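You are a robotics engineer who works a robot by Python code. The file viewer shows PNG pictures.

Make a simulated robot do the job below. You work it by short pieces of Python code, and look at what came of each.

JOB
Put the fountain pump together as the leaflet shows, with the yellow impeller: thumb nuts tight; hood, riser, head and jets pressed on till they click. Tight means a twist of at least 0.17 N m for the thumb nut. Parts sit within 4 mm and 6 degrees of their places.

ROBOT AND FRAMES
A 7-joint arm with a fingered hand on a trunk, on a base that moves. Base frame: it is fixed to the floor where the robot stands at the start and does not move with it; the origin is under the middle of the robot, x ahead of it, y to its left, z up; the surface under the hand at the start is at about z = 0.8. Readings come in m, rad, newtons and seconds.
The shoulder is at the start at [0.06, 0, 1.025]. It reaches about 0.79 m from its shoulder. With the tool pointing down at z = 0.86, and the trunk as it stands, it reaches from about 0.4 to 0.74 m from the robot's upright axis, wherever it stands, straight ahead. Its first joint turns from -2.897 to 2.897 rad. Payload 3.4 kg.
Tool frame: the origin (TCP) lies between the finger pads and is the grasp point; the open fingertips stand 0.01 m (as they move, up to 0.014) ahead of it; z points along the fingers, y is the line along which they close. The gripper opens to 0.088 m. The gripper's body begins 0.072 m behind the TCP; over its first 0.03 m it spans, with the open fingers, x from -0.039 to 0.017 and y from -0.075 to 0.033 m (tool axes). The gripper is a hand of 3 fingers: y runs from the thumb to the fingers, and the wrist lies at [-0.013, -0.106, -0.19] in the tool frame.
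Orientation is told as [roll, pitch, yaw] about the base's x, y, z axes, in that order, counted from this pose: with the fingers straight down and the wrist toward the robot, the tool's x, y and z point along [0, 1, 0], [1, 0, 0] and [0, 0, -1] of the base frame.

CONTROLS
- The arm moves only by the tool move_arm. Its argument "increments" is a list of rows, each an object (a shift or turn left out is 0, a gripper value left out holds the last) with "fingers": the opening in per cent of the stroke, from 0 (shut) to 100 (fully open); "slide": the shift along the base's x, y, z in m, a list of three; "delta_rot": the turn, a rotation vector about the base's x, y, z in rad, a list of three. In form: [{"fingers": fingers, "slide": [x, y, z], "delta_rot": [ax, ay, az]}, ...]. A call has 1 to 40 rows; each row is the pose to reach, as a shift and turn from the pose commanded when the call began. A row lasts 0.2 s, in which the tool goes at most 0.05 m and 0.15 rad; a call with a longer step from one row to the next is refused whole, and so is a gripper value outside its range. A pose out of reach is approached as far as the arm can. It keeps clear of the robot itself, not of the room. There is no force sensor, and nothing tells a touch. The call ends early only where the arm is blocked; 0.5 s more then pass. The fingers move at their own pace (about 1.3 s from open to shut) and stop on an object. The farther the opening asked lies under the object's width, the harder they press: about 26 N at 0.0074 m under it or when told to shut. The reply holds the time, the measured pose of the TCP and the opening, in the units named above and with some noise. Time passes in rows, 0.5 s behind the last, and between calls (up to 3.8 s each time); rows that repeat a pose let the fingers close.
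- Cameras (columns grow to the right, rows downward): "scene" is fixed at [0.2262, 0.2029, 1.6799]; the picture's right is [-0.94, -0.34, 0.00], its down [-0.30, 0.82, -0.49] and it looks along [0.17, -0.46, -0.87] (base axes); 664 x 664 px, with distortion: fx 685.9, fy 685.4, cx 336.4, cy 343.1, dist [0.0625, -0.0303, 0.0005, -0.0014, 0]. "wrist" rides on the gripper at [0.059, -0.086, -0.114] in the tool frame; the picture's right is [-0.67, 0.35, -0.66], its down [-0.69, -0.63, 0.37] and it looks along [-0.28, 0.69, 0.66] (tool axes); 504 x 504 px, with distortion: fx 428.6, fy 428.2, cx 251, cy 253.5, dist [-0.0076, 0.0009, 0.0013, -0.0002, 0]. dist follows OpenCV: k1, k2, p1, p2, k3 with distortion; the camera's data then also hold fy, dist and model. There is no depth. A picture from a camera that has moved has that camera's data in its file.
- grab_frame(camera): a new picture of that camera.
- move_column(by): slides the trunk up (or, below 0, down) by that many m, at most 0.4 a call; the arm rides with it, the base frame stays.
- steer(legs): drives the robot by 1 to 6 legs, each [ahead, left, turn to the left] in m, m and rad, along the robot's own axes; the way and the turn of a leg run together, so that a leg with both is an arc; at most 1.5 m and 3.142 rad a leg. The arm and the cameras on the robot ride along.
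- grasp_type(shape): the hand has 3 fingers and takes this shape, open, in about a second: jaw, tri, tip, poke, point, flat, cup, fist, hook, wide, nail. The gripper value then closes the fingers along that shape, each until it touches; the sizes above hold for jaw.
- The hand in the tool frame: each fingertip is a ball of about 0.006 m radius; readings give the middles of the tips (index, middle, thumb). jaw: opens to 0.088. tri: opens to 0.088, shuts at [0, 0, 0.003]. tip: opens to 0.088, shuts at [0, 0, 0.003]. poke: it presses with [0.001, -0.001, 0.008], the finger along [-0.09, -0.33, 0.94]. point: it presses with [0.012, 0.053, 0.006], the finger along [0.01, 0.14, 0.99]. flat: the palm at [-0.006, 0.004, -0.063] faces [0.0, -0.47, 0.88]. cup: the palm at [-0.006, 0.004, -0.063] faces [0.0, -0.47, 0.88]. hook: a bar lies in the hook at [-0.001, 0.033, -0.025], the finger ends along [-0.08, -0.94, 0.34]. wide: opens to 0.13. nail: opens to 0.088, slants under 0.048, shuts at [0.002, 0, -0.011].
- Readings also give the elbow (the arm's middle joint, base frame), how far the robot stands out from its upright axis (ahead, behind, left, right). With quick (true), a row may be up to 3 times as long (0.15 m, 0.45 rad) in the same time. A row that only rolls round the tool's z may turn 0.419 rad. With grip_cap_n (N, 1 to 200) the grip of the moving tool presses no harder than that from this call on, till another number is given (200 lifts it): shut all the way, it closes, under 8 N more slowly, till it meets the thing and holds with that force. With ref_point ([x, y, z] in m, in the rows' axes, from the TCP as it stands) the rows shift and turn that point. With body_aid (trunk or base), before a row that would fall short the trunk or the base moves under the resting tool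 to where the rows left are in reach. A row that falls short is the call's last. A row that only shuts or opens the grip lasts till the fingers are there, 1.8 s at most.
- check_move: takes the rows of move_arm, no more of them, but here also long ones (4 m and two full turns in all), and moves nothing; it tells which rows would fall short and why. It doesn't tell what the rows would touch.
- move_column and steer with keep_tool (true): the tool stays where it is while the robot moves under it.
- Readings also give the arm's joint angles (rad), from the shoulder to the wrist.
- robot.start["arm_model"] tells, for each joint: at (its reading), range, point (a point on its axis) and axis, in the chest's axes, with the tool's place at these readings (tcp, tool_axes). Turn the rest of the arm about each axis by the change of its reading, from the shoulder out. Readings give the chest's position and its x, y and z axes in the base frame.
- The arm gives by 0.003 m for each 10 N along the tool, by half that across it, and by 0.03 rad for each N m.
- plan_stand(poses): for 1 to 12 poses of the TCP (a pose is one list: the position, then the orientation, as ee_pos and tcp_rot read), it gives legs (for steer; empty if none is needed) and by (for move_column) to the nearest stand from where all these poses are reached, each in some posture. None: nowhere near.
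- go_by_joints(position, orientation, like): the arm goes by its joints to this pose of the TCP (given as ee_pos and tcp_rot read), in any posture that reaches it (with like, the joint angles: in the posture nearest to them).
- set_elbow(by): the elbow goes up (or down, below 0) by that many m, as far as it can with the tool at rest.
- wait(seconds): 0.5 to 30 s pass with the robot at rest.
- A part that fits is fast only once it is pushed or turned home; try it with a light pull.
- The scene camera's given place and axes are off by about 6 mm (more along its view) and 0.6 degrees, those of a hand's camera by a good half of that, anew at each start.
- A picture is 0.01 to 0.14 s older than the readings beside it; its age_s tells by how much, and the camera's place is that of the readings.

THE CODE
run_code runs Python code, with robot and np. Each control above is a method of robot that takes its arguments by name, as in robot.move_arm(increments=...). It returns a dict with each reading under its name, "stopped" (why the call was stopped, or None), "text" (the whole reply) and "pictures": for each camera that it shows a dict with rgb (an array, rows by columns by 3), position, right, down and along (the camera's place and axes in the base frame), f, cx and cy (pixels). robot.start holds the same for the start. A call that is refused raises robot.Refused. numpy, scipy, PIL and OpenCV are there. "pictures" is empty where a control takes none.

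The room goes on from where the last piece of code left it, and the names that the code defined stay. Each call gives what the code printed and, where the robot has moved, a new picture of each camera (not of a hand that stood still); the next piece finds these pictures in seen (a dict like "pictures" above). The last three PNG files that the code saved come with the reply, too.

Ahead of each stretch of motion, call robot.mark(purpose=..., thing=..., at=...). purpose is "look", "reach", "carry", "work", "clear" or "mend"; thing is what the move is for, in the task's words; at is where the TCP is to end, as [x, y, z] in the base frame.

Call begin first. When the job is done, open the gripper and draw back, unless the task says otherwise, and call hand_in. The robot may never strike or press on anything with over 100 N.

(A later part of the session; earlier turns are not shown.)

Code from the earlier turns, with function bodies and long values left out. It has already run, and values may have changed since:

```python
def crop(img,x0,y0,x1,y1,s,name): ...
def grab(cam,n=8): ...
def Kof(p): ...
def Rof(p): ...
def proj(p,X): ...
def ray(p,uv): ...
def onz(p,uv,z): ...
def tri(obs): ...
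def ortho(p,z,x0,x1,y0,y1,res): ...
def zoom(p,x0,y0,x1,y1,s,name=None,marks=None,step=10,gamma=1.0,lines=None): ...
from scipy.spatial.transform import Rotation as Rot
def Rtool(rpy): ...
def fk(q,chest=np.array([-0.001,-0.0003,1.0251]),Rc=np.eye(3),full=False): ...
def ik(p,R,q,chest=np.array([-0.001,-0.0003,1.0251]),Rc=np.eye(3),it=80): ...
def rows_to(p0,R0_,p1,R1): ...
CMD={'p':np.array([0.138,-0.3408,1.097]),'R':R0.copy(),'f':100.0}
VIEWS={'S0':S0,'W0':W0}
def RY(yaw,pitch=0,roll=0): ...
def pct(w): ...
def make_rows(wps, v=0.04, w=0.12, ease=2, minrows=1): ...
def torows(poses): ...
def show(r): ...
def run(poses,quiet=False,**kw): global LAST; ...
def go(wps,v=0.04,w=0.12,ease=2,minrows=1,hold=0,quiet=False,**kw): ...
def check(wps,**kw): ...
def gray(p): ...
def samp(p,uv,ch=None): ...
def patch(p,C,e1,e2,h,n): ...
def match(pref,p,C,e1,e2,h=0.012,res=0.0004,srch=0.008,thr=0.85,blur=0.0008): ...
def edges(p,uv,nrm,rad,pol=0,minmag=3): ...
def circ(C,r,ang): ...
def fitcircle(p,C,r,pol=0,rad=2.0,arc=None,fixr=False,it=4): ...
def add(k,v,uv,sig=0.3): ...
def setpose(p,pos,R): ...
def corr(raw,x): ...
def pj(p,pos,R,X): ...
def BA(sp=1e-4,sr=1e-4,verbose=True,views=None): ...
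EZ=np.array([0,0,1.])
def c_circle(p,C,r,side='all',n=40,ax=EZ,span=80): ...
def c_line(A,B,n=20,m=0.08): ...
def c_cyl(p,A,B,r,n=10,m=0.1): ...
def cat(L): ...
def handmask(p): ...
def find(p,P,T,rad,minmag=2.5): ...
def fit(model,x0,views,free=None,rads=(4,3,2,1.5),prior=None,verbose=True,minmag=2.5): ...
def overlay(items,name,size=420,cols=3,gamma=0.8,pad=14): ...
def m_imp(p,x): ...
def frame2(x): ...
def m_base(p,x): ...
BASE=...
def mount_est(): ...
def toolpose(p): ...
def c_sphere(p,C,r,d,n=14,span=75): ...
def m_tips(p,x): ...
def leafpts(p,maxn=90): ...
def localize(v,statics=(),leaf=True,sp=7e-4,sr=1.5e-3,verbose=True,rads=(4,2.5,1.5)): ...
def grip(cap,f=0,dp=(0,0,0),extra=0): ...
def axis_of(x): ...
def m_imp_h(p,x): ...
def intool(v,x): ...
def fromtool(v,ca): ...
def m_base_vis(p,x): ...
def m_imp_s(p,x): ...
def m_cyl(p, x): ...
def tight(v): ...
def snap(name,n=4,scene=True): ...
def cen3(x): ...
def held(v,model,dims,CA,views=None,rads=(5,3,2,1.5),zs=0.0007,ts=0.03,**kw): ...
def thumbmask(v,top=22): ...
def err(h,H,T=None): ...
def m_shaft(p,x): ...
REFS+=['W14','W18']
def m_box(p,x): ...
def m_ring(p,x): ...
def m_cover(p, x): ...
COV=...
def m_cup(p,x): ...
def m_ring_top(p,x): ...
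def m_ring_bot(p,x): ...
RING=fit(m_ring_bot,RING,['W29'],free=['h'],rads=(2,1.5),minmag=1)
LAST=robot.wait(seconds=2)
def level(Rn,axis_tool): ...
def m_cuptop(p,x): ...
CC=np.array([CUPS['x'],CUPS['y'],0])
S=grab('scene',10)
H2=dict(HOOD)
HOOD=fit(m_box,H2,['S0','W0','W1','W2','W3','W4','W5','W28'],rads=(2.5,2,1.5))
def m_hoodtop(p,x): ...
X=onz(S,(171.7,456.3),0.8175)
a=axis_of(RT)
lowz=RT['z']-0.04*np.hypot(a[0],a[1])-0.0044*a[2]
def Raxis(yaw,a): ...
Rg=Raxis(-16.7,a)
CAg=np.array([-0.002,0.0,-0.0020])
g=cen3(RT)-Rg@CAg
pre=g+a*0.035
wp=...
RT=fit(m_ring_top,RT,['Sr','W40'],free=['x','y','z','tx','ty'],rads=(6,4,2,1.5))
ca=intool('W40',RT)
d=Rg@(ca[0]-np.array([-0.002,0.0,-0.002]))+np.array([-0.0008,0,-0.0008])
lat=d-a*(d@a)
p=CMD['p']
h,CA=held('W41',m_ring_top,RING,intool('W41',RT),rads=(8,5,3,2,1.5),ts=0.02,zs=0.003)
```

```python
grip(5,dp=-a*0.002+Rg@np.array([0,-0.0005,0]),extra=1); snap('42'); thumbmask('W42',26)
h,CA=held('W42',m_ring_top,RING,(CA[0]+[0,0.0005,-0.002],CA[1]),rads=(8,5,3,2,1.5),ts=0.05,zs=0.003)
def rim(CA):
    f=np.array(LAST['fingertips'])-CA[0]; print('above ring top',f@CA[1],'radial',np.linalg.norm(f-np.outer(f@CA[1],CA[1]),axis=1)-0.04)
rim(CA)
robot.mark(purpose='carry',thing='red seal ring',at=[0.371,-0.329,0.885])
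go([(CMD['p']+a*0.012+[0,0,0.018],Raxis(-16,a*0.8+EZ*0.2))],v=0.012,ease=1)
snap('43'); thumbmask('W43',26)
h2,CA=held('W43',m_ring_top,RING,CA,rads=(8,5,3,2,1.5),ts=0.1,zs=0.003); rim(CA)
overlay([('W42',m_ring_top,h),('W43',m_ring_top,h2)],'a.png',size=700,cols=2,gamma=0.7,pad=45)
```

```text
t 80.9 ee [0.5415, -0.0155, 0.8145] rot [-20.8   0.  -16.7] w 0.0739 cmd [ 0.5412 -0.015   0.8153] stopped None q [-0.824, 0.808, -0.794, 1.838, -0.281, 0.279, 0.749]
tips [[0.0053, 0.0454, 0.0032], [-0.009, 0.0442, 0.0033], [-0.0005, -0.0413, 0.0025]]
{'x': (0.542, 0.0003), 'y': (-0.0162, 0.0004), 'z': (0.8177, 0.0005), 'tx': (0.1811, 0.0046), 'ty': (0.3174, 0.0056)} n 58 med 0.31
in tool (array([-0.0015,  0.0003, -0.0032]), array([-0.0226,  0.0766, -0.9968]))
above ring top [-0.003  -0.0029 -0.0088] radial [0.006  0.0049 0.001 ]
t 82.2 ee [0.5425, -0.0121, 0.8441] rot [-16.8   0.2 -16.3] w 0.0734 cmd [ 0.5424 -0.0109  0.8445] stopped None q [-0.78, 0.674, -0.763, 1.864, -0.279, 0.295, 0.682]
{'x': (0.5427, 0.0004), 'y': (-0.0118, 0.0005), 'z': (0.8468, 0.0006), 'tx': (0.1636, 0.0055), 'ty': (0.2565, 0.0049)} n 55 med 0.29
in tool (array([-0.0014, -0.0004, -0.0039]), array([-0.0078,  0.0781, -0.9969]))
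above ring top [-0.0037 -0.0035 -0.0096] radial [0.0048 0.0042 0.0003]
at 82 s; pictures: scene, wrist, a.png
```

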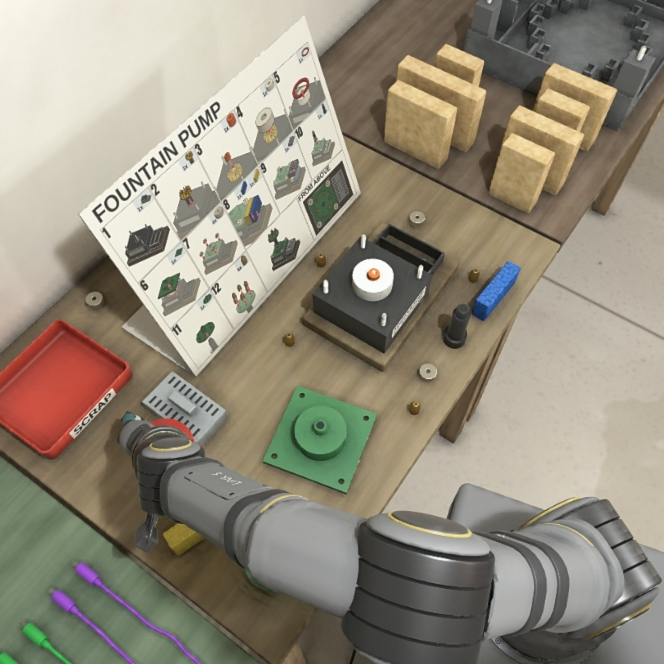

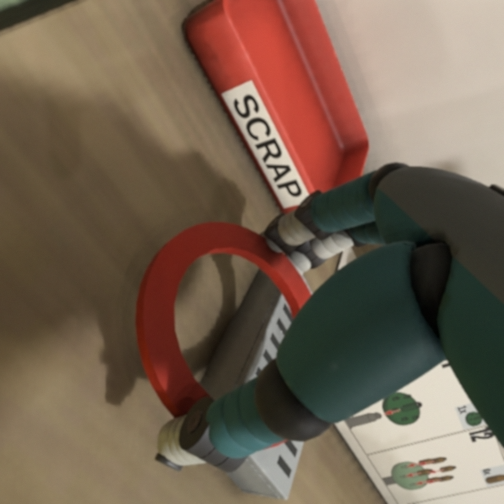

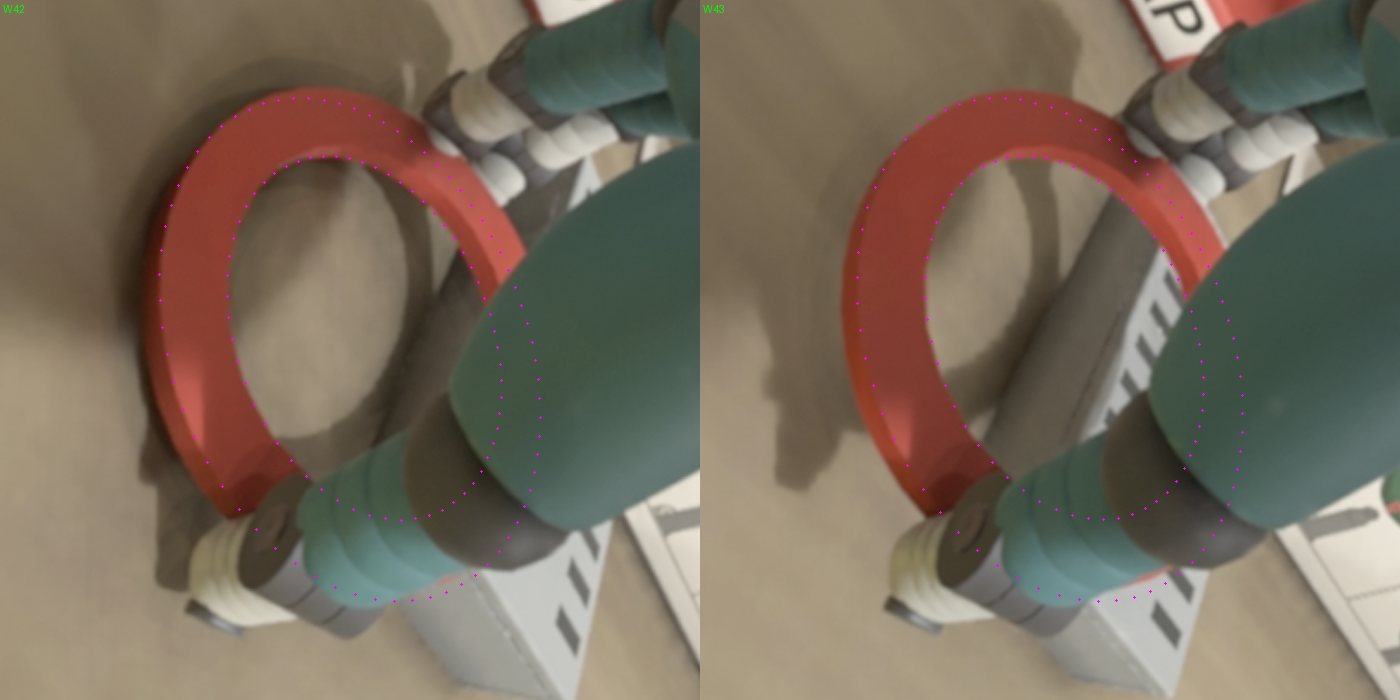

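```python
def chroma(v,fn):
    p=VIEWS[v]; q=dict(p); im=p['rgbf']+4; c=fn(im[...,0],im[...,1],im[...,2]); q['rgbf']=np.repeat(c[...,None],3,2).astype(np.float32); q.pop('g',None); VIEWS['c'+v]=q; return 'c'+v
RED=lambda r,g,b: np.clip((r-g)/(r+g),0.1,0.5)*400
def heldc(v,model,dims,CA,fn,views=None,**kw):
    vs=[chroma(u,fn) for u in (views or [v])]; return held(v,model,dims,CA,vs,**kw)
RING['h']=0.0042
for v in ['W41','W42','W43']:
    h2,ca=heldc(v,m_ring,RING,(np.array([-0.002,0.001,-0.002]),np.array([0,0,-1.])),RED,rads=(10,6,3,2,1.5),ts=0.2,zs=0.01)
CA=ca; rim(CA)
overlay([('W43',m_ring,h2),('W43',m_ring_top,h2)],'a.png',size=700,cols=2,gamma=0.7,pad=45)
```

```text
{'x': (0.536, 0.0003), 'y': (-0.0106, 0.0004), 'z': (0.8232, 0.0005), 'tx': (0.142, 0.0058), 'ty': (0.3314, 0.0043)} n 61 med 0.38
in tool (array([-0.0003, -0.0054, -0.0058]), array([-0.0209,  0.0373, -0.9991]))
{'x': (0.5407, 0.0003), 'y': (-0.0131, 0.0004), 'z': (0.8217, 0.0004), 'tx': (0.1234, 0.0059), 'ty': (0.3402, 0.0044)} n 60 med 0.41
in tool (array([-0.0005, -0.0019, -0.0079]), array([-0.018 ,  0.0186, -0.9997]))
{'x': (0.5455, 0.0002), 'y': (-0.0139, 0.0002), 'z': (0.8452, 0.0003), 'tx': (0.0673, 0.0042), 'ty': (0.3172, 0.0036)} n 70 med 0.23
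in tool (array([-0.0022,  0.0029, -0.002 ]), array([ 0.0209, -0.0265, -0.9994]))
above ring top [-0.0062 -0.0062 -0.0033] radial [0.0011 0.0002 0.0044]
at 82 s; pictures: a.png
```

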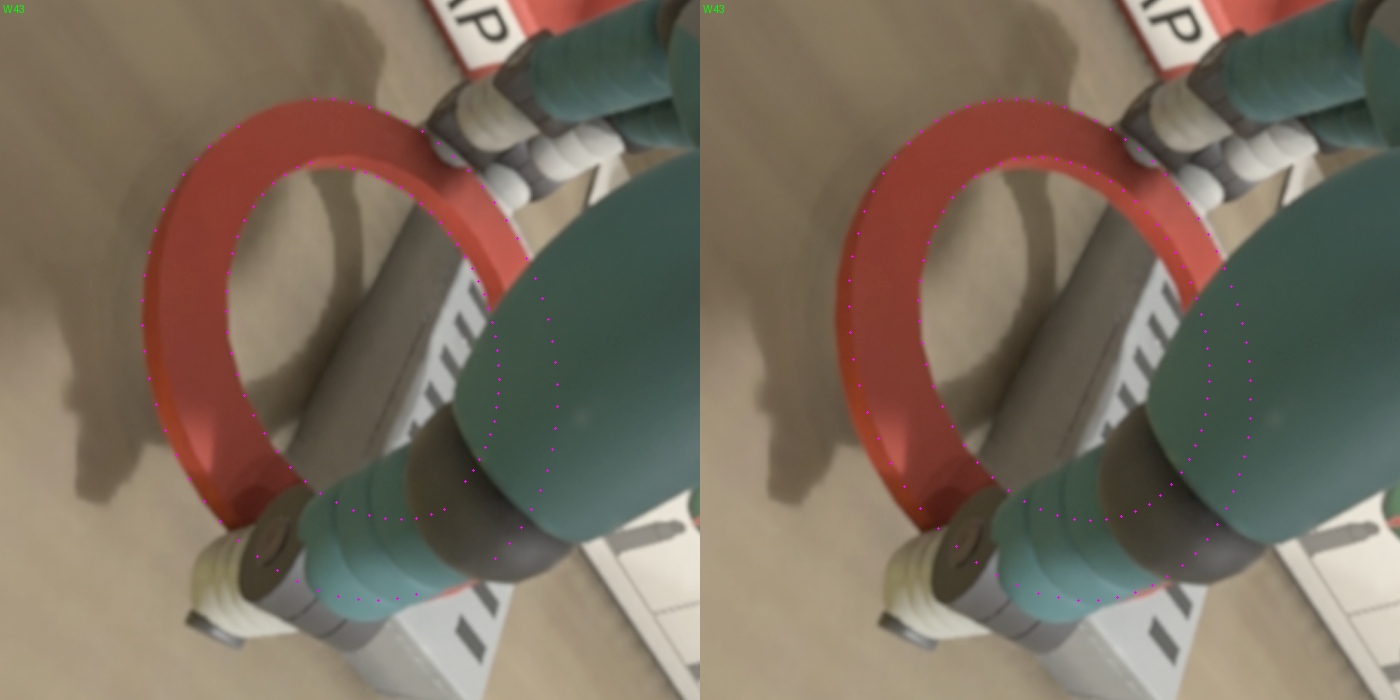

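```python
CA=(np.array([-0.0018,0.0015,-0.003]),np.array([0.005,0,-1.])); R=RY(-14)
tg=CC+EZ*0.922-R@CA[0]
p=CMD['p']
go([(p+[-0.012,-0.012,0.05],Raxis(-16,a*0.6+EZ*0.4)),((0.46,-0.15,0.935),Raxis(-15,a*0.2+EZ*0.8)),((tg[0]+0.012,tg[1]+0.025,0.937),R),(tg,R)],v=0.028,ease=3)
snap('44'); thumbmask('W44',26)
localize('W44',[(m_base_vis,BASE)])
h,CA=heldc('W44',m_ring,RING,CA,RED,['W44','S44'],rads=(8,5,3,2,1.5),ts=0.2,zs=0.01)
e=err(h,0.0042,CC); rim(CA)
overlay([(v,m_ring,h) for v in ['W44','S44']],'a.png',size=700,cols=2,pad=25)
```

```text
t 86.3 ee [0.3695, -0.3281, 0.921] rot [ -0.1  -0.2 -14.4] w 0.0733 cmd [ 0.3701 -0.3281  0.919 ] stopped None q [0.478, 0.319, -0.578, 1.932, 1.042, 0.696, -1.494]
W44 leaf 90 edges 76 med 0.34 corr [ 0.1  1.4  0.1  0.6 -0.  -1. ] sd [0.17 0.15 0.08] tool [ 0.3688 -0.3277  0.9204] tool-cmd mm [-1.3  0.4  1.4] deg [-0.15 -0.07 -0.34]
{'x': (0.3709, 0.0002), 'y': (-0.3301, 0.0001), 'z': (0.9231, 0.0003), 'tx': (-0.0068, 0.004), 'ty': (0.0513, 0.0035)} n 142 med 0.3
in tool (array([-0.0019,  0.0026, -0.0027]), array([ 0.0458, -0.0174, -0.9988]))
top err mm [-0.23  0.04] z 0.9231 | bottom err mm [-0.2  -0.17] z 0.9189 tilt deg [-0.4  2.9]
above ring top [-0.0059 -0.0067 -0.005 ] radial [0.0021 0.0006 0.0046]
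at 86 s; pictures: scene, wrist, a.png
```

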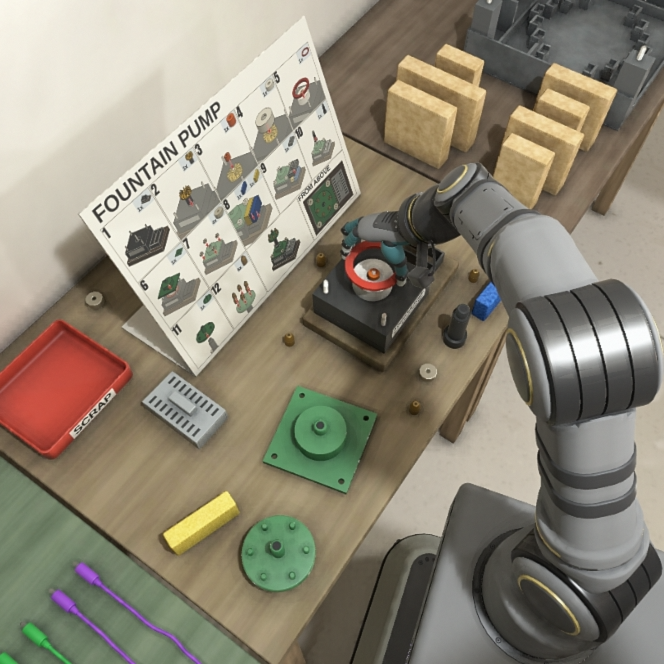

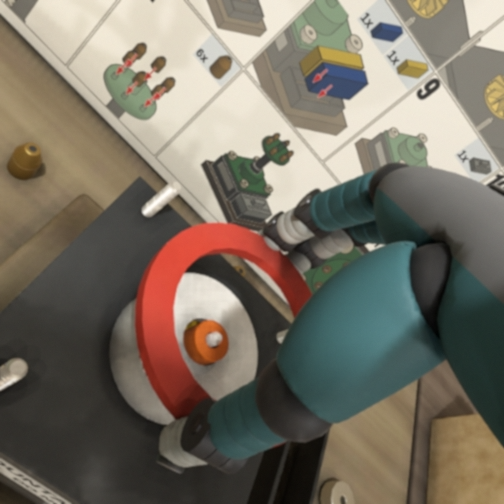

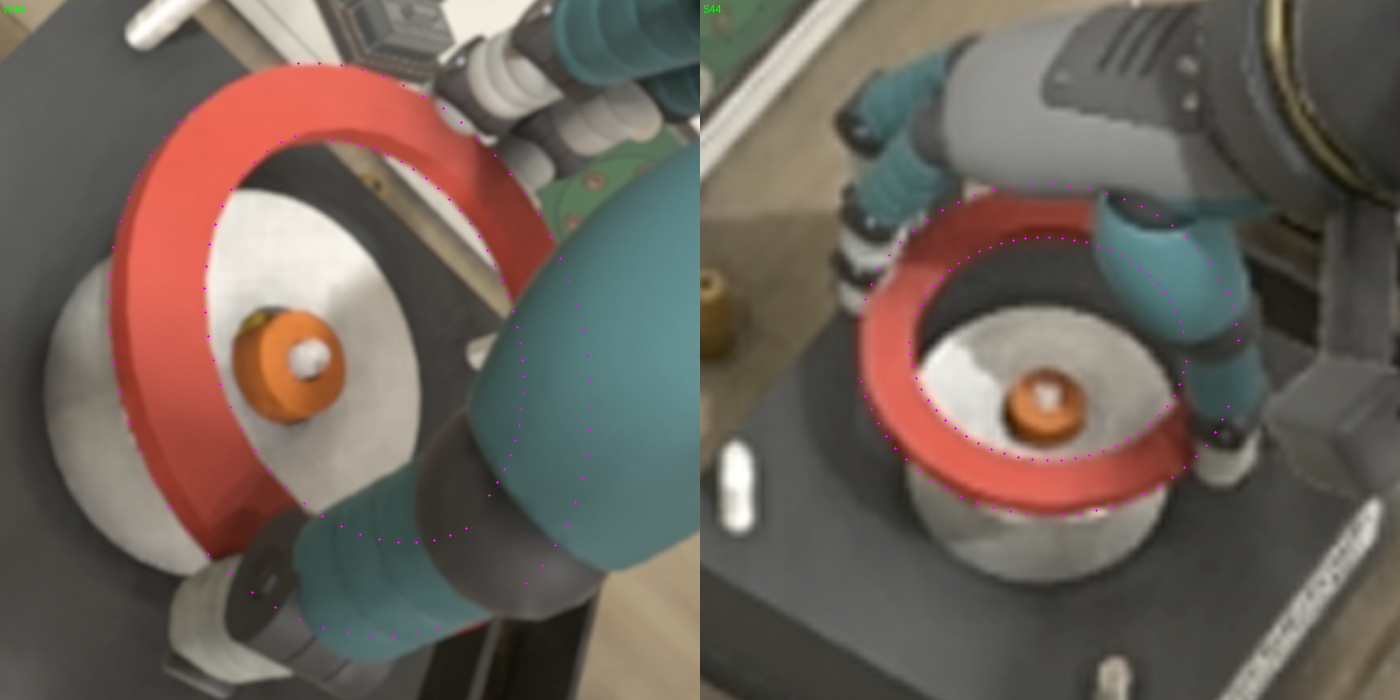

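```python
def m_ring_all(p,x):
    c=cen3(x); a=axis_of(x)
    if p['rgb'].shape[0]==504: return m_ring(p,x)+[c_circle(p,c,x['r'],'near',ax=a,n=24,span=60),c_circle(p,c,x['rb'],'far',ax=a,n=24,span=60)]
    return [c_circle(p,c-a*x['h'],x['r'],'near',ax=a,n=30,span=70),c_circle(p,c,x['rb'],'near',ax=a,n=40,span=85),c_circle(p,c,x['r'],'far',ax=a,n=30,span=60)]
h,CA=held('W44',m_ring_all,RING,CA,['W44','S44'],rads=(2,1.5,1.5),ts=0.2,zs=0.01); e=err(h,0.0042,CC)
R=level(RY(-14),CA[1]); t,Rt=toolpose(VIEWS['W44']); off=t-CMD['p']
tg=CC+EZ*(0.8968+0.0035+0.0042)-R@CA[0]-off*0.6
go([(tg,R)],v=0.006,w=0.03,ease=1)
snap('45'); thumbmask('W45',26); localize('W45',[(m_base_vis,BASE)])
h,CA=held('W45',m_ring_all,RING,CA,['W45','S45'],rads=(2.5,1.5,1.5),ts=0.2,zs=0.01); e=err(h,0.0042,CC)
overlay([(v,m_ring_all,h) for v in ['W45','S45']],'a.png',size=700,cols=2,pad=25)
```

```text
{'x': (0.3703, 0.0001), 'y': (-0.3299, 0.0001), 'z': (0.9238, 0.0002), 'tx': (-0.0097, 0.0032), 'ty': (0.0398, 0.0031)} n 175 med 0.3
in tool (array([-0.0018,  0.002 , -0.0034]), array([ 0.034 , -0.0175, -0.9993]))
top err mm [-0.83  0.24] z 0.9238 | bottom err mm [-0.79  0.07] z 0.9196 tilt deg [-0.6  2.3]
t 88.4 ee [0.3725, -0.3255, 0.9011] rot [  1.5   0.9 -14. ] w 0.0744 cmd [ 0.3704 -0.328   0.9003] stopped None q [0.506, 0.38, -0.555, 1.916, 1.086, 0.716, -1.524]
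W45 leaf 68 edges 82 med 0.31 corr [-1.1  0.6  0.6  0.3 -0.2  0.8] sd [0.15 0.12 0.08] tool [ 0.371  -0.3262  0.9012] tool-cmd mm [0.6 1.8 0.9] deg [-0.41  0.07  0.05]
{'x': (0.3721, 0.0002), 'y': (-0.3283, 0.0001), 'z': (0.9048, 0.0003), 'tx': (0.0012, 0.0031), 'ty': (-0.039, 0.0032)} n 174 med 0.44
in tool (array([-0.0017,  0.0015, -0.0036]), array([-0.0108, -0.0064, -0.9999]))
top err mm [0.93 1.83] z 0.9048 | bottom err mm [0.93 1.99] z 0.9006 tilt deg [ 0.1 -2.2]
at 88 s; pictures: scene, wrist, a.png
```

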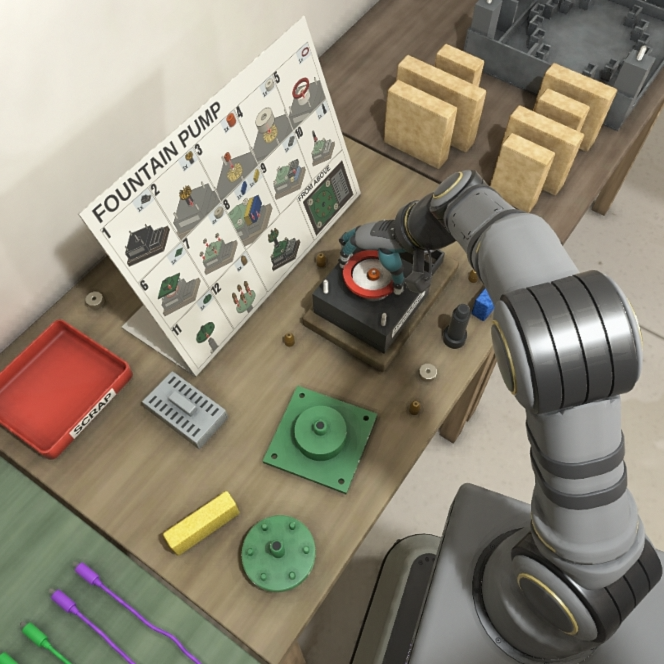

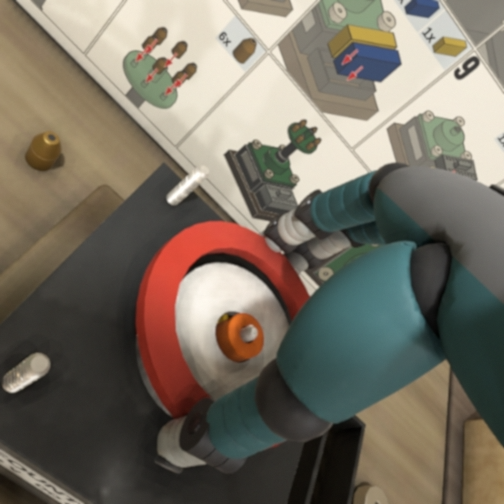

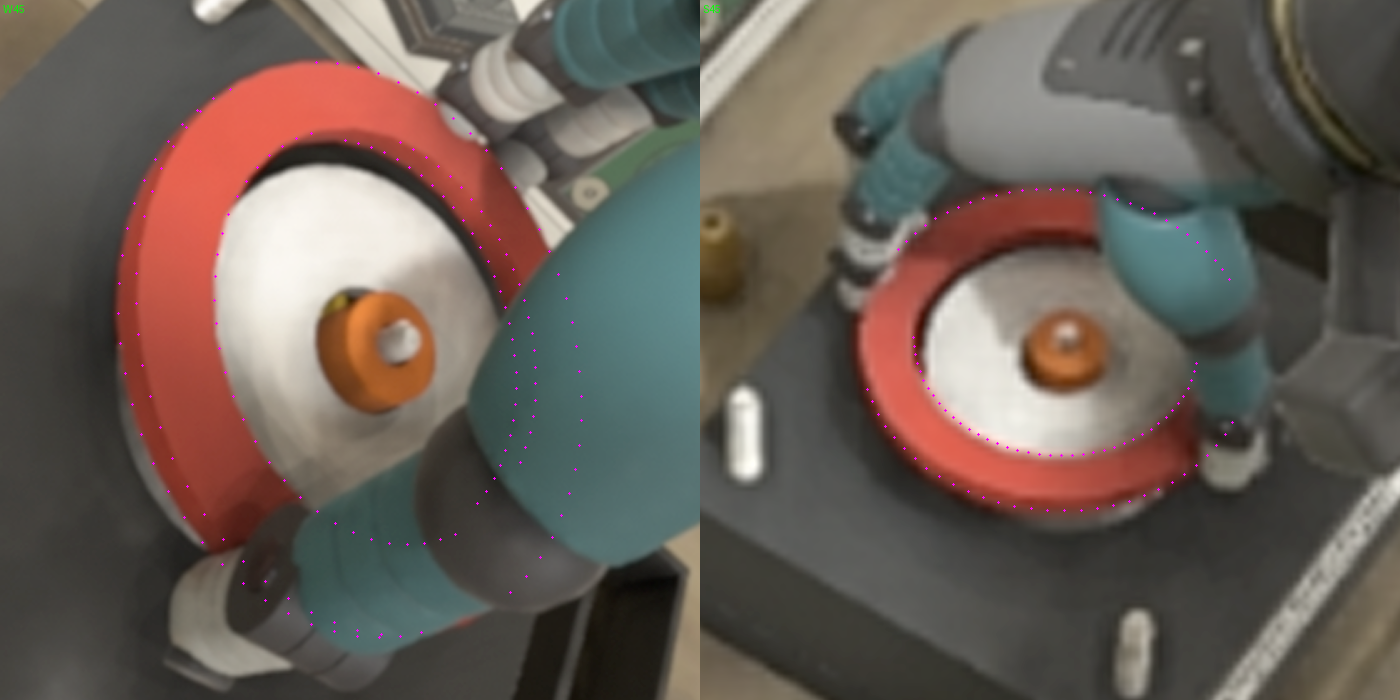

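```python
def m_ring_all(p,x):
    c=cen3(x); a=axis_of(x)
    if p['rgb'].shape[0]==504: return m_ring(p,x)+[c_circle(p,c,x['r'],'near',ax=a,n=24,span=60),c_circle(p,c,x['rb'],'far',ax=a,n=24,span=60)]
    return [c_circle(p,c-a*x['h'],x['r'],'near',ax=a,n=30,span=70),c_circle(p,c,x['r'],'near',ax=a,n=20,span=40),c_circle(p,c,x['rb'],'near',ax=a,n=40,span=85),c_circle(p,c,x['r'],'far',ax=a,n=30,span=50)]
best=[]
for ty in (-0.04,0,0.03):
  for hh in (0.0042,0.005):
    x=fit(m_ring_all,dict(h,ty=ty,h=hh,rb=0.0297),['W45','S45'],rads=(3,2,1.5,1.5),minmag=1.5); best.append(x)
x=best[3]
overlay([(v,m_ring_all,x) for v in ['W45','S45']],'a.png',size=760,cols=2,pad=10)
```

```text
{'x': (0.3725, 0.0001), 'y': (-0.3284, 0.0002), 'z': (0.9045, 0.0002), 'r': (0.0397, 0.0001), 'rb': (0.0292, 0.0001), 'h': (0.005, 0.0001), 'tx': (-0.0067, 0.0035), 'ty': (-0.0308, 0.0029)} n 191 med 0.2
{'x': (0.3725, 0.0001), 'y': (-0.3284, 0.0002), 'z': (0.9045, 0.0002), 'r': (0.0397, 0.0001), 'rb': (0.0292, 0.0001), 'h': (0.005, 0.0001), 'tx': (-0.0067, 0.0035), 'ty': (-0.0308, 0.0029)} n 191 med 0.2
{'x': (0.3725, 0.0001), 'y': (-0.3284, 0.0002), 'z': (0.9045, 0.0002), 'r': (0.0397, 0.0001), 'rb': (0.0292, 0.0001), 'h': (0.005, 0.0001), 'tx': (-0.0062, 0.0034), 'ty': (-0.0302, 0.003)} n 190 med 0.2
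{'x': (0.3725, 0.0001), 'y': (-0.3284, 0.0002), 'z': (0.9045, 0.0002), 'r': (0.0397, 0.0001), 'rb': (0.0292, 0.0001), 'h': (0.005, 0.0001), 'tx': (-0.0062, 0.0034), 'ty': (-0.0301, 0.003)} n 189 med 0.2
{'x': (0.3725, 0.0001), 'y': (-0.3285, 0.0002), 'z': (0.9045, 0.0002), 'r': (0.0398, 0.0001), 'rb': (0.0292, 0.0001), 'h': (0.005, 0.0001), 'tx': (-0.0045, 0.0035), 'ty': (-0.0317, 0.0029)} n 190 med 0.19
{'x': (0.3725, 0.0001), 'y': (-0.3284, 0.0002), 'z': (0.9045, 0.0002), 'r': (0.0397, 0.0001), 'rb': (0.0292, 0.0001), 'h': (0.005, 0.0001), 'tx': (-0.0067, 0.0035), 'ty': (-0.0308, 0.0029)} n 191 med 0.2
at 88 s; pictures: a.png
```

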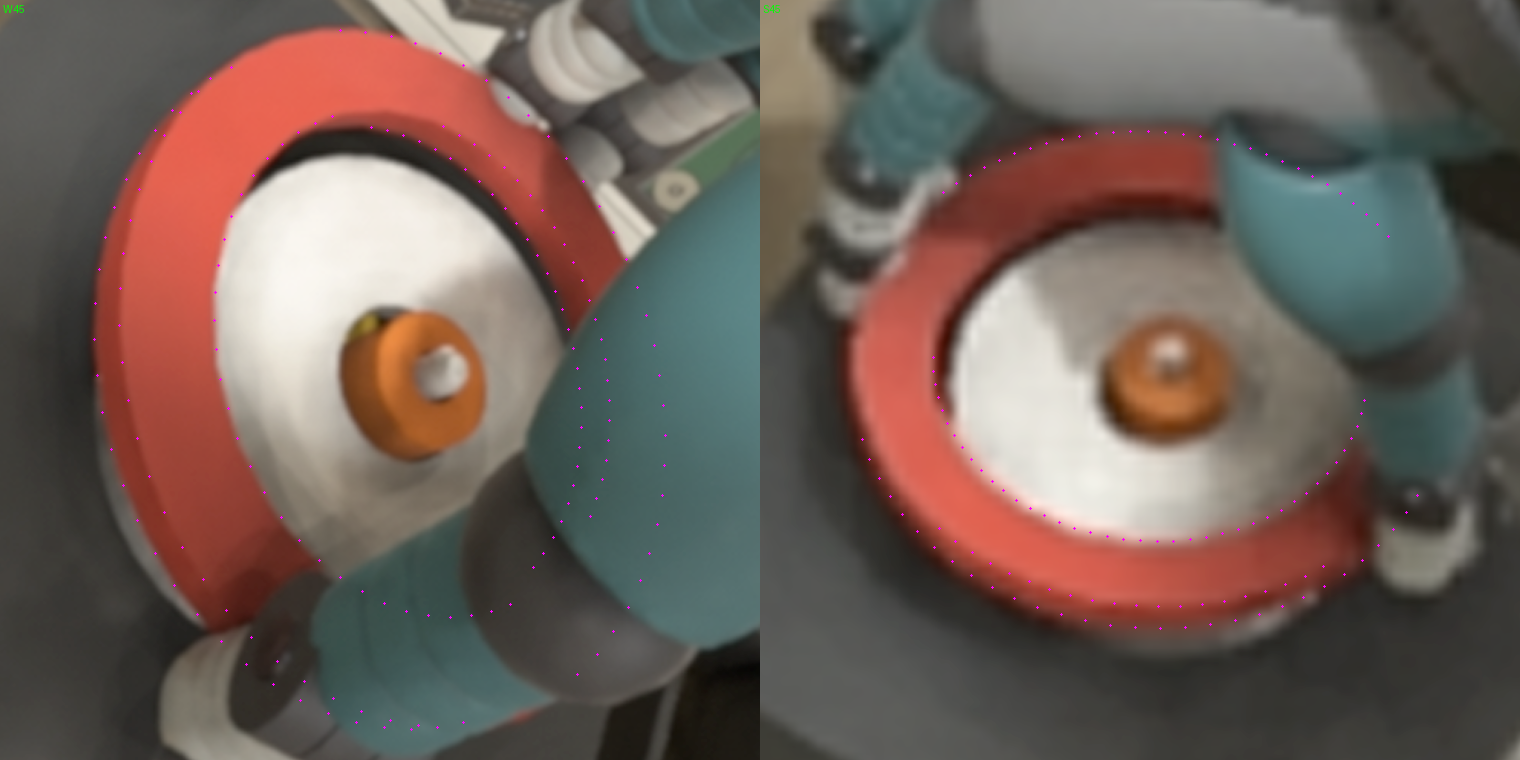

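```python
RING.update(r=0.0398,rb=0.0293,h=0.005); CA=intool('W45',x)
def align(v,CA,T,Rn=None,gain=1.0):
    # command pose that puts the held part's reference point at T, with its axis upright
    t,Rt=toolpose(VIEWS[v]); dR=np.eye(3)
    if Rn is None:
        a=Rt@CA[1]; w=np.cross(a,EZ); dR=Rot.from_rotvec(w*gain).as_matrix()
    else: dR=Rn@CMD['R'].T
    tnew=np.array(T)-dR@Rt@CA[0]
    return CMD['p']+(tnew-t),dR@CMD['R']
tg,R=align('W45',CA,CC+EZ*(0.8968+0.0015+0.005))
go([(tg,R)],v=0.003,w=0.02,ease=0,hold=1)
snap('46'); thumbmask('W46',26); localize('W46',[(m_base_vis,BASE)])
h,CA=held('W46',m_ring_all,RING,CA,['W46','S46'],rads=(2.5,1.5,1.5),ts=0.2,zs=0.01,minmag=1.5); e=err(h,0.005,CC)
overlay([(v,m_ring_all,h) for v in ['W46','S46']],'a.png',size=700,cols=2,pad=25)
```

```text
t 89.1 ee [0.3698, -0.3276, 0.8997] rot [  0.3   0.9 -14. ] w 0.0742 cmd [ 0.369  -0.3299  0.8991] stopped None q [0.504, 0.374, -0.552, 1.929, 1.093, 0.689, -1.546]
W46 leaf 65 edges 77 med 0.37 corr [ 0.7  0.4  0.5 -1.3  1.3 -3.8] sd [0.15 0.12 0.09] tool [ 0.3702 -0.3277  0.8996] tool-cmd mm [1.2 2.1 0.5] deg [ 0.23 -0.14  0.07]
{'x': (0.3714, 0.0001), 'y': (-0.3299, 0.0001), 'z': (0.9032, 0.0002), 'tx': (0.003, 0.0024), 'ty': (-0.0111, 0.0022)} n 198 med 0.19
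in tool (array([-0.0017,  0.0017, -0.0037]), array([-0.0023, -0.0091, -1.    ]))
top err mm [0.3  0.33] z 0.9032 | bottom err mm [0.28 0.38] z 0.8982 tilt deg [ 0.2 -0.6]
at 89 s; pictures: scene, wrist, a.png
```

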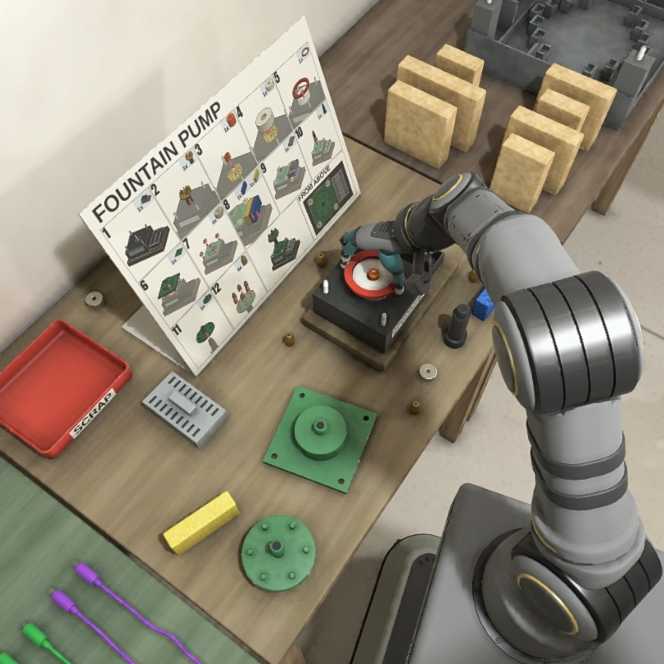

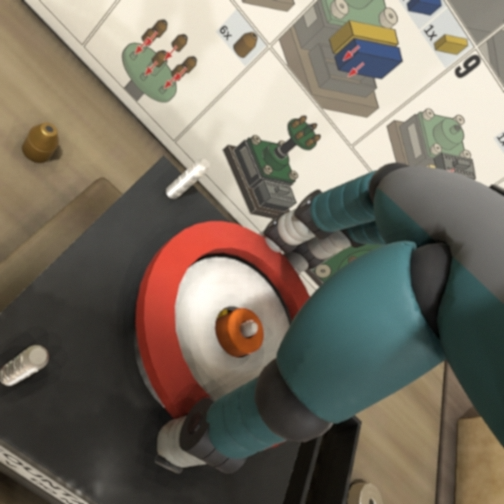

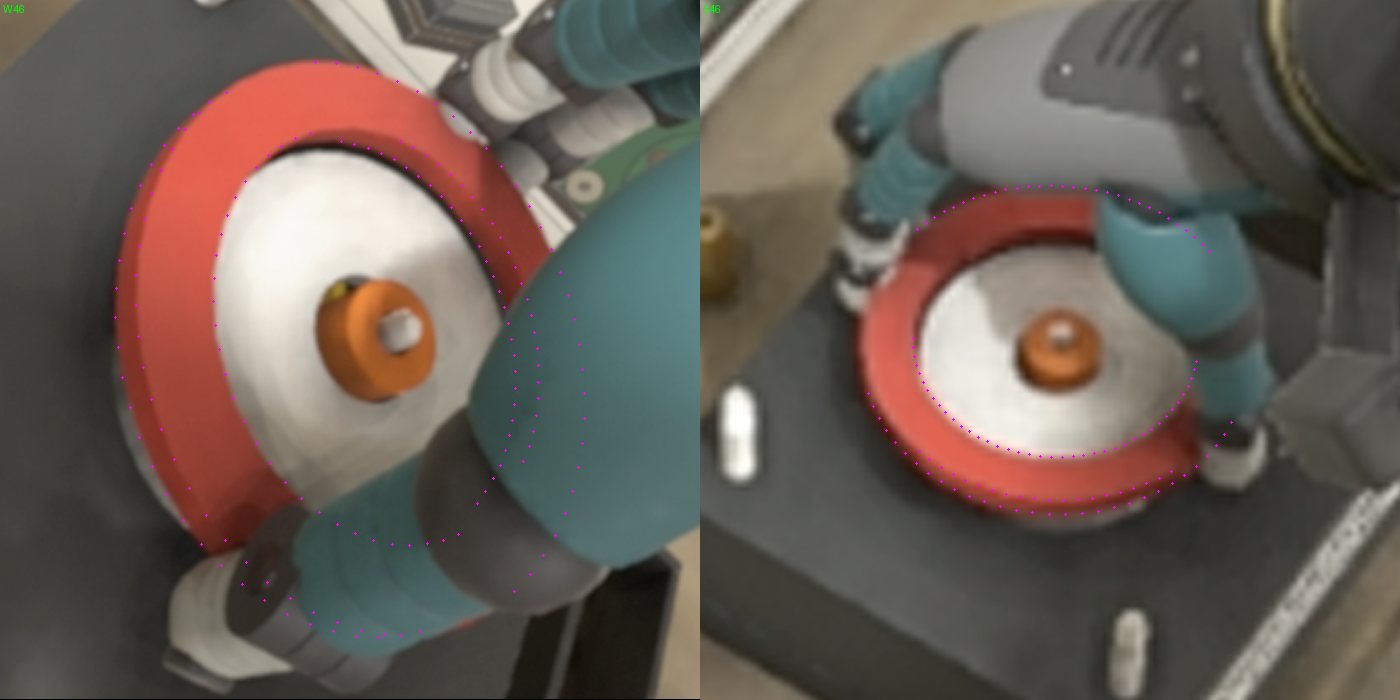

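```python
go([(CMD['p']+[-0.0002,-0.0003,-0.001],R),(CMD['p']+[-0.0002,-0.0003,-0.006],R)],v=0.002,ease=0)
snap('47'); thumbmask('W47',26); localize('W47',[(m_base_vis,BASE)])
h,CA2=held('W47',m_ring_all,RING,CA,['W47','S47'],rads=(4,2.5,1.5,1.5),ts=0.2,zs=0.01,minmag=1.5); e=err(h,0.005,CC)
overlay([(v,m_ring_all,h) for v in ['W47','S47']],'a.png',size=600,cols=2,pad=25)
if np.linalg.norm(CA2[0]-CA[0])<0.001 and np.linalg.norm(CA2[1]-CA[1])<0.035:
    t,Rt=toolpose(VIEWS['W47'])
    go([(CMD['p']+[-e[0]*0.7,-e[1]*0.7,0.8848-t[2]],R)],v=0.003,ease=0)
    snap('48'); thumbmask('W48',26); localize('W48',[(m_base_vis,BASE)])
    h,CA2=held('W48',m_ring_all,RING,CA,['W48','S48'],rads=(4,2.5,1.5,1.5),ts=0.2,zs=0.01,minmag=1.5); e=err(h,0.005,CC)
    overlay([(v,m_ring_all,h) for v in ['W48','S48']],'b.png',size=600,cols=2,pad=25)
```

```text
t 90.7 ee [0.3693, -0.329, 0.8941] rot [  0.3   0.9 -14. ] w 0.0742 cmd [ 0.3688 -0.3302  0.8931] stopped None q [0.517, 0.389, -0.543, 1.93, 1.115, 0.684, -1.571]
W47 leaf 60 edges 77 med 0.39 corr [-0.8 -0.  -0.6 -1.  -1.7 -1. ] sd [0.14 0.11 0.09] tool [ 0.3691 -0.3292  0.8934] tool-cmd mm [0.3 1.  0.3] deg [ 0.03 -0.12  0.06]
{'x': (0.3707, 0.0002), 'y': (-0.3312, 0.0001), 'z': (0.8965, 0.0003), 'tx': (-0.0035, 0.0033), 'ty': (-0.007, 0.0032)} n 180 med 0.26
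in tool (array([-0.0016,  0.0021, -0.0031]), array([-0.0033, -0.016 , -0.9999]))
top err mm [-0.42 -1.02] z 0.8965 | bottom err mm [-0.4  -0.99] z 0.8915 tilt deg [-0.2 -0.4]
t 91.6 ee [0.3687, -0.3286, 0.8851] rot [  0.3   0.8 -14. ] w 0.0737 cmd [ 0.3691 -0.3295  0.8845] stopped None q [0.527, 0.403, -0.529, 1.937, 1.147, 0.674, -1.604]
W48 leaf 51 edges 85 med 0.45 corr [ 0.4  0.5 -1.1  0.4 -0.1  0.3] sd [0.14 0.1  0.09] tool [ 0.3691 -0.3288  0.8864] tool-cmd mm [-0.   0.7  1.9] deg [ 0.07 -0.13  0.04]
{'x': (0.3698, 0.0002), 'y': (-0.3306, 0.0001), 'z': (0.8908, 0.0002), 'tx': (0.005, 0.0029), 'ty': (0.0018, 0.0028)} n 172 med 0.35
in tool (array([-0.0016,  0.0011, -0.0045]), array([ 0.008 , -0.0099, -0.9999]))
top err mm [-1.31 -0.47] z 0.8908 | bottom err mm [-1.34 -0.48] z 0.8858 tilt deg [0.3 0.1]
at 92 s; pictures: scene, wrist, a.png, b.png
```

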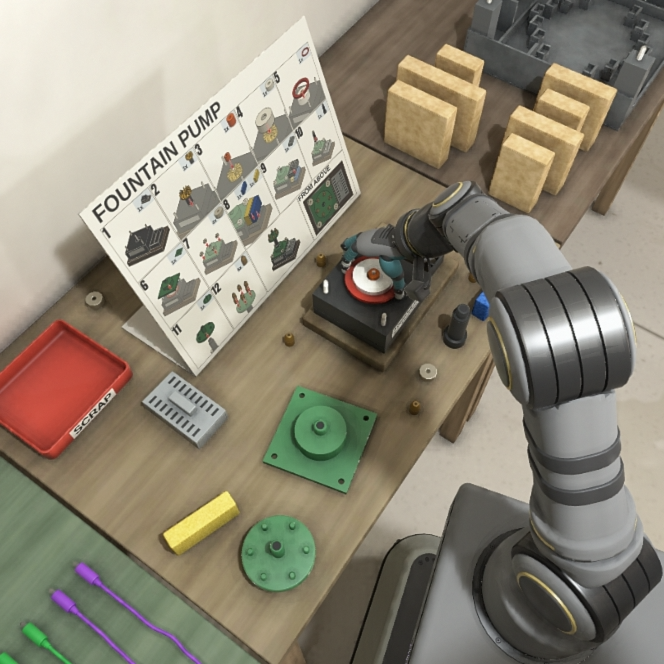

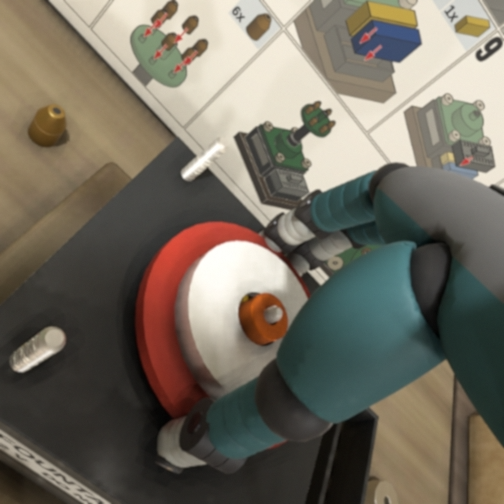

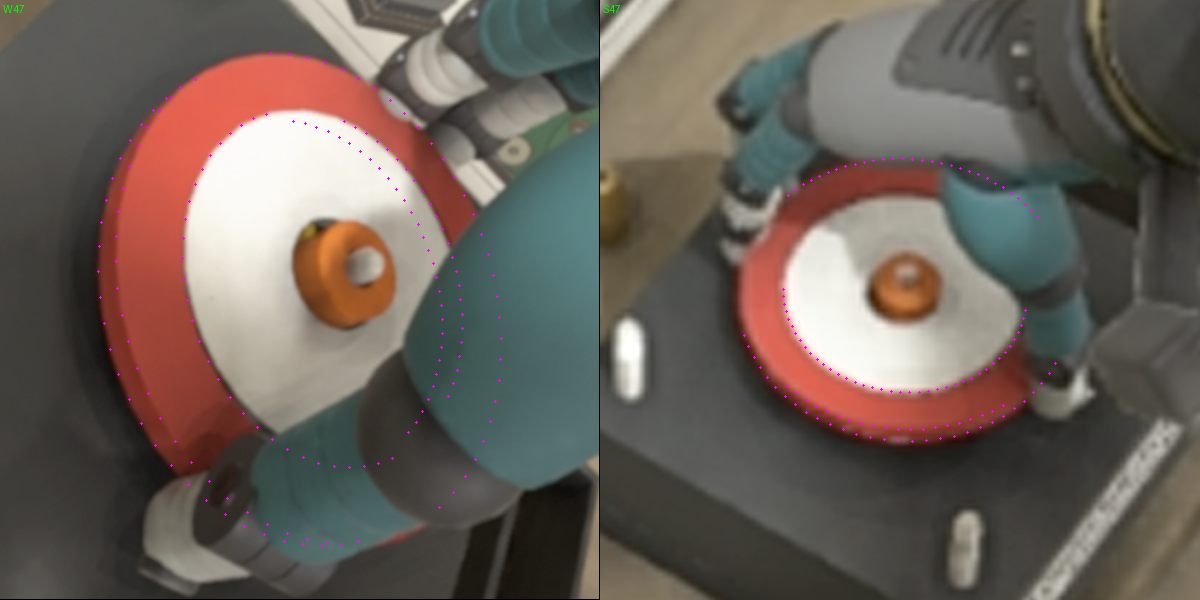

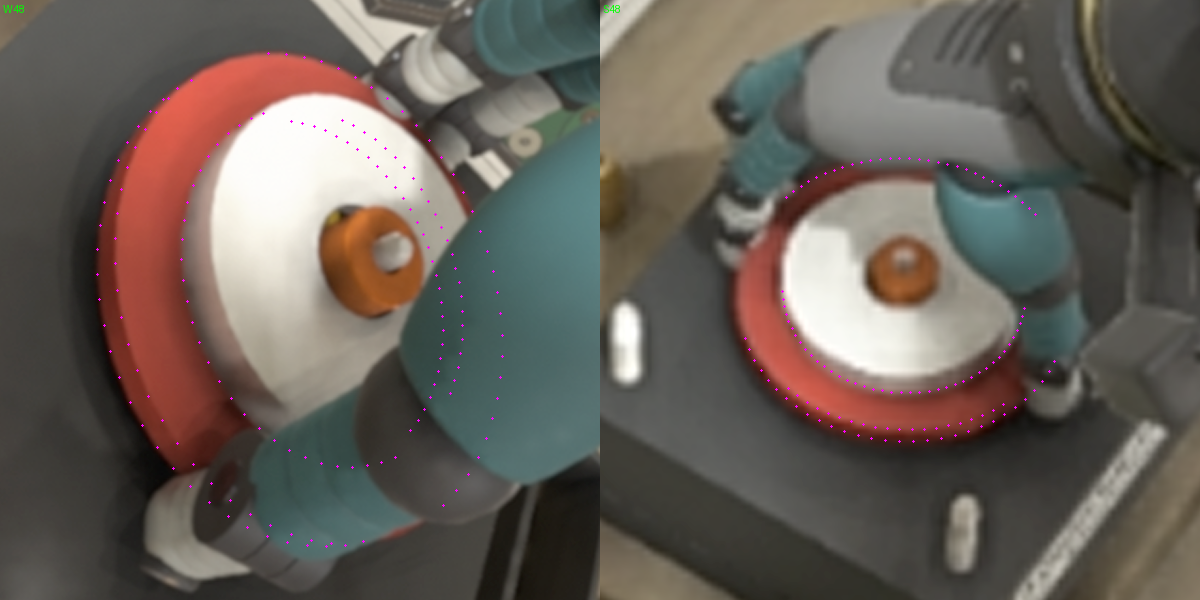

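```python
p=CMD['p']+[0.0003,0,-0.0012]
run([(p,R,0)],quiet=True)
robot.mark(purpose='clear',thing='red seal ring',at=[float(p[0]),float(p[1]),0.93])
run([(p,R,100)],grip_cap_n=200)
snap('49'); tight('W49'); localize('W49',[(m_base_vis,BASE)])
def m_ring_near(p,x):
    c=cen3(x); a=axis_of(x); return [c_circle(p,c,x['r'],'near',ax=a,n=40,span=110),c_circle(p,c-a*x['h'],x['r'],'near',ax=a,n=24,span=60)]
x=fit(m_ring_near,dict(RING,x=0.3705,y=-0.3305,z=0.88,tx=0,ty=0),['W49','S49'],free=['x','y','z','tx','ty'],rads=(4,2.5,1.5),minmag=1.5)
overlay([(v,m_ring_near,x) for v in ['W49','S49']],'a.png',size=600,cols=2,pad=35)
```

```text
t 97.4 ee [0.3701, -0.3283, 0.8847] rot [  0.2   0.5 -14. ] w 0.0801 cmd [ 0.3694 -0.3295  0.8833] stopped None q [0.532, 0.405, -0.524, 1.939, 1.159, 0.67, -1.618]
W49 leaf 53 edges 79 med 0.44 corr [ 0.1  0.5 -1.  -0.5 -0.4  1.1] sd [0.14 0.1  0.09] tool [ 0.3695 -0.3292  0.8853] tool-cmd mm [0.1 0.3 2.1] deg [-0.16 -0.52  0.07]
{'x': (0.3694, 0.0001), 'y': (-0.3305, 0.0001), 'z': (0.8816, 0.0002), 'tx': (0.0005, 0.0041), 'ty': (0.0234, 0.0051)} n 104 med 0.33
at 98 s; pictures: scene, wrist, a.png
```

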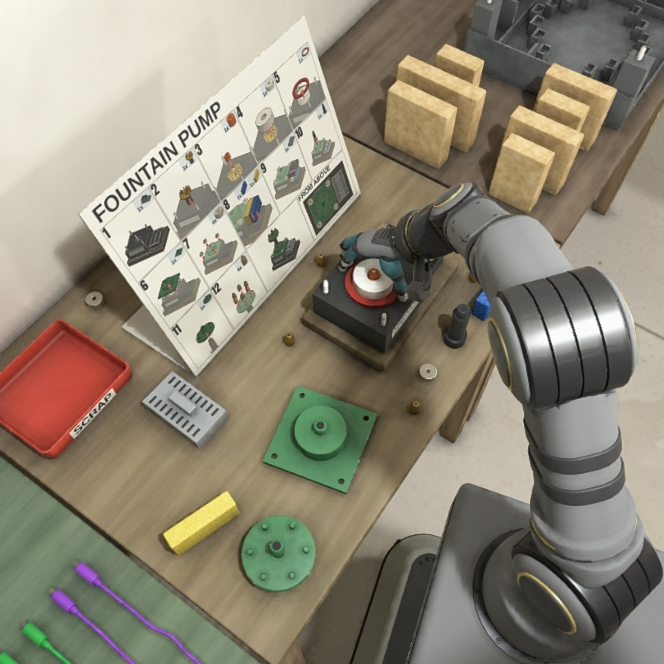

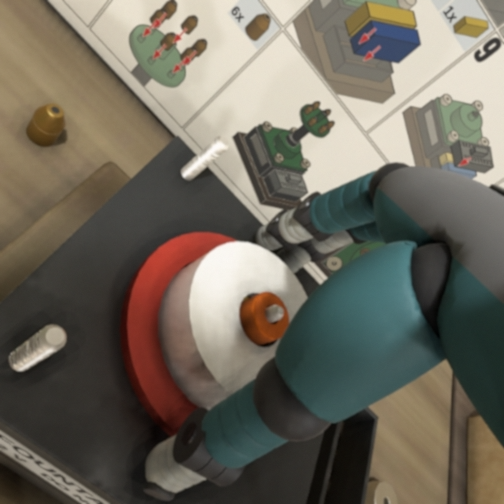

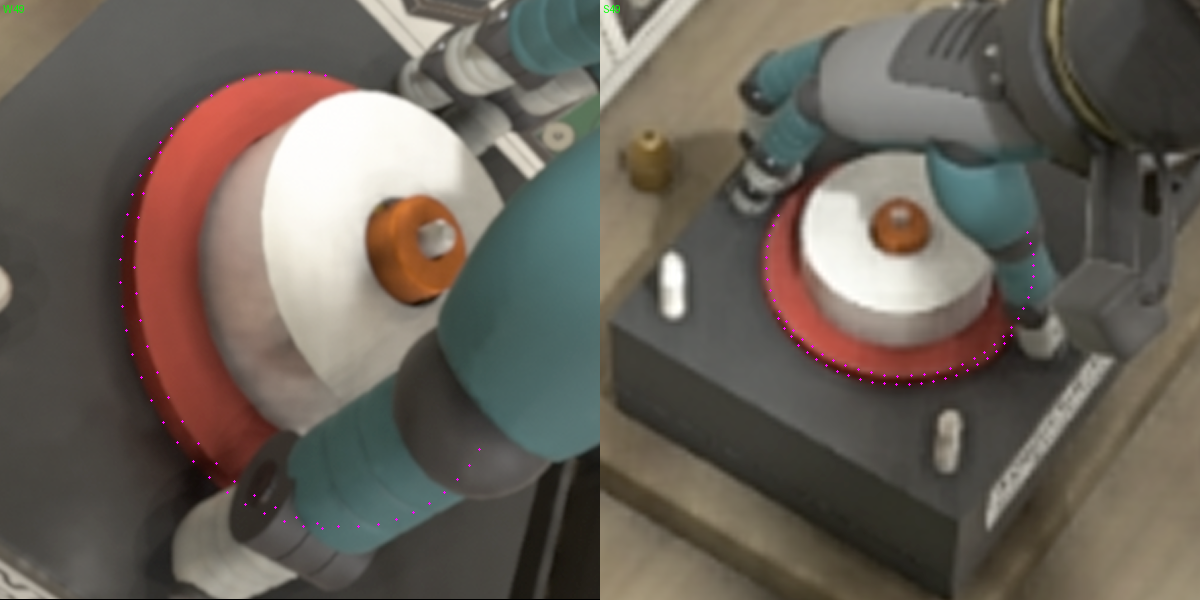

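```python
REFS+=['W27','W39','W48']
p=CMD['p'].copy(); cv=np.array([COV['x'],COV['y'],0.825])
for yaw in (0,12,25):
    print(yaw); check([(p+[0,0,0.045],R),((0.37,-0.2,0.94),RY(yaw*0.6)),(cv+[0,0,0.06],RY(yaw)),(cv,RY(yaw))])
```

```text
0
every row is in reach
fingertips at the last pose, as now bent (base frame): [[0.416, -0.108, 0.823], [0.419, -0.123, 0.822], [0.317, -0.113, 0.824]]
12
every row is in reach
fingertips at the last pose, as now bent (base frame): [[0.414, -0.098, 0.823], [0.42, -0.112, 0.822], [0.318, -0.123, 0.824]]
25
every row is in reach
fingertips at the last pose, as now bent (base frame): [[0.409, -0.088, 0.823], [0.418, -0.1, 0.822], [0.322, -0.134, 0.824]]
at 100 s; pictures: scene, wrist
```

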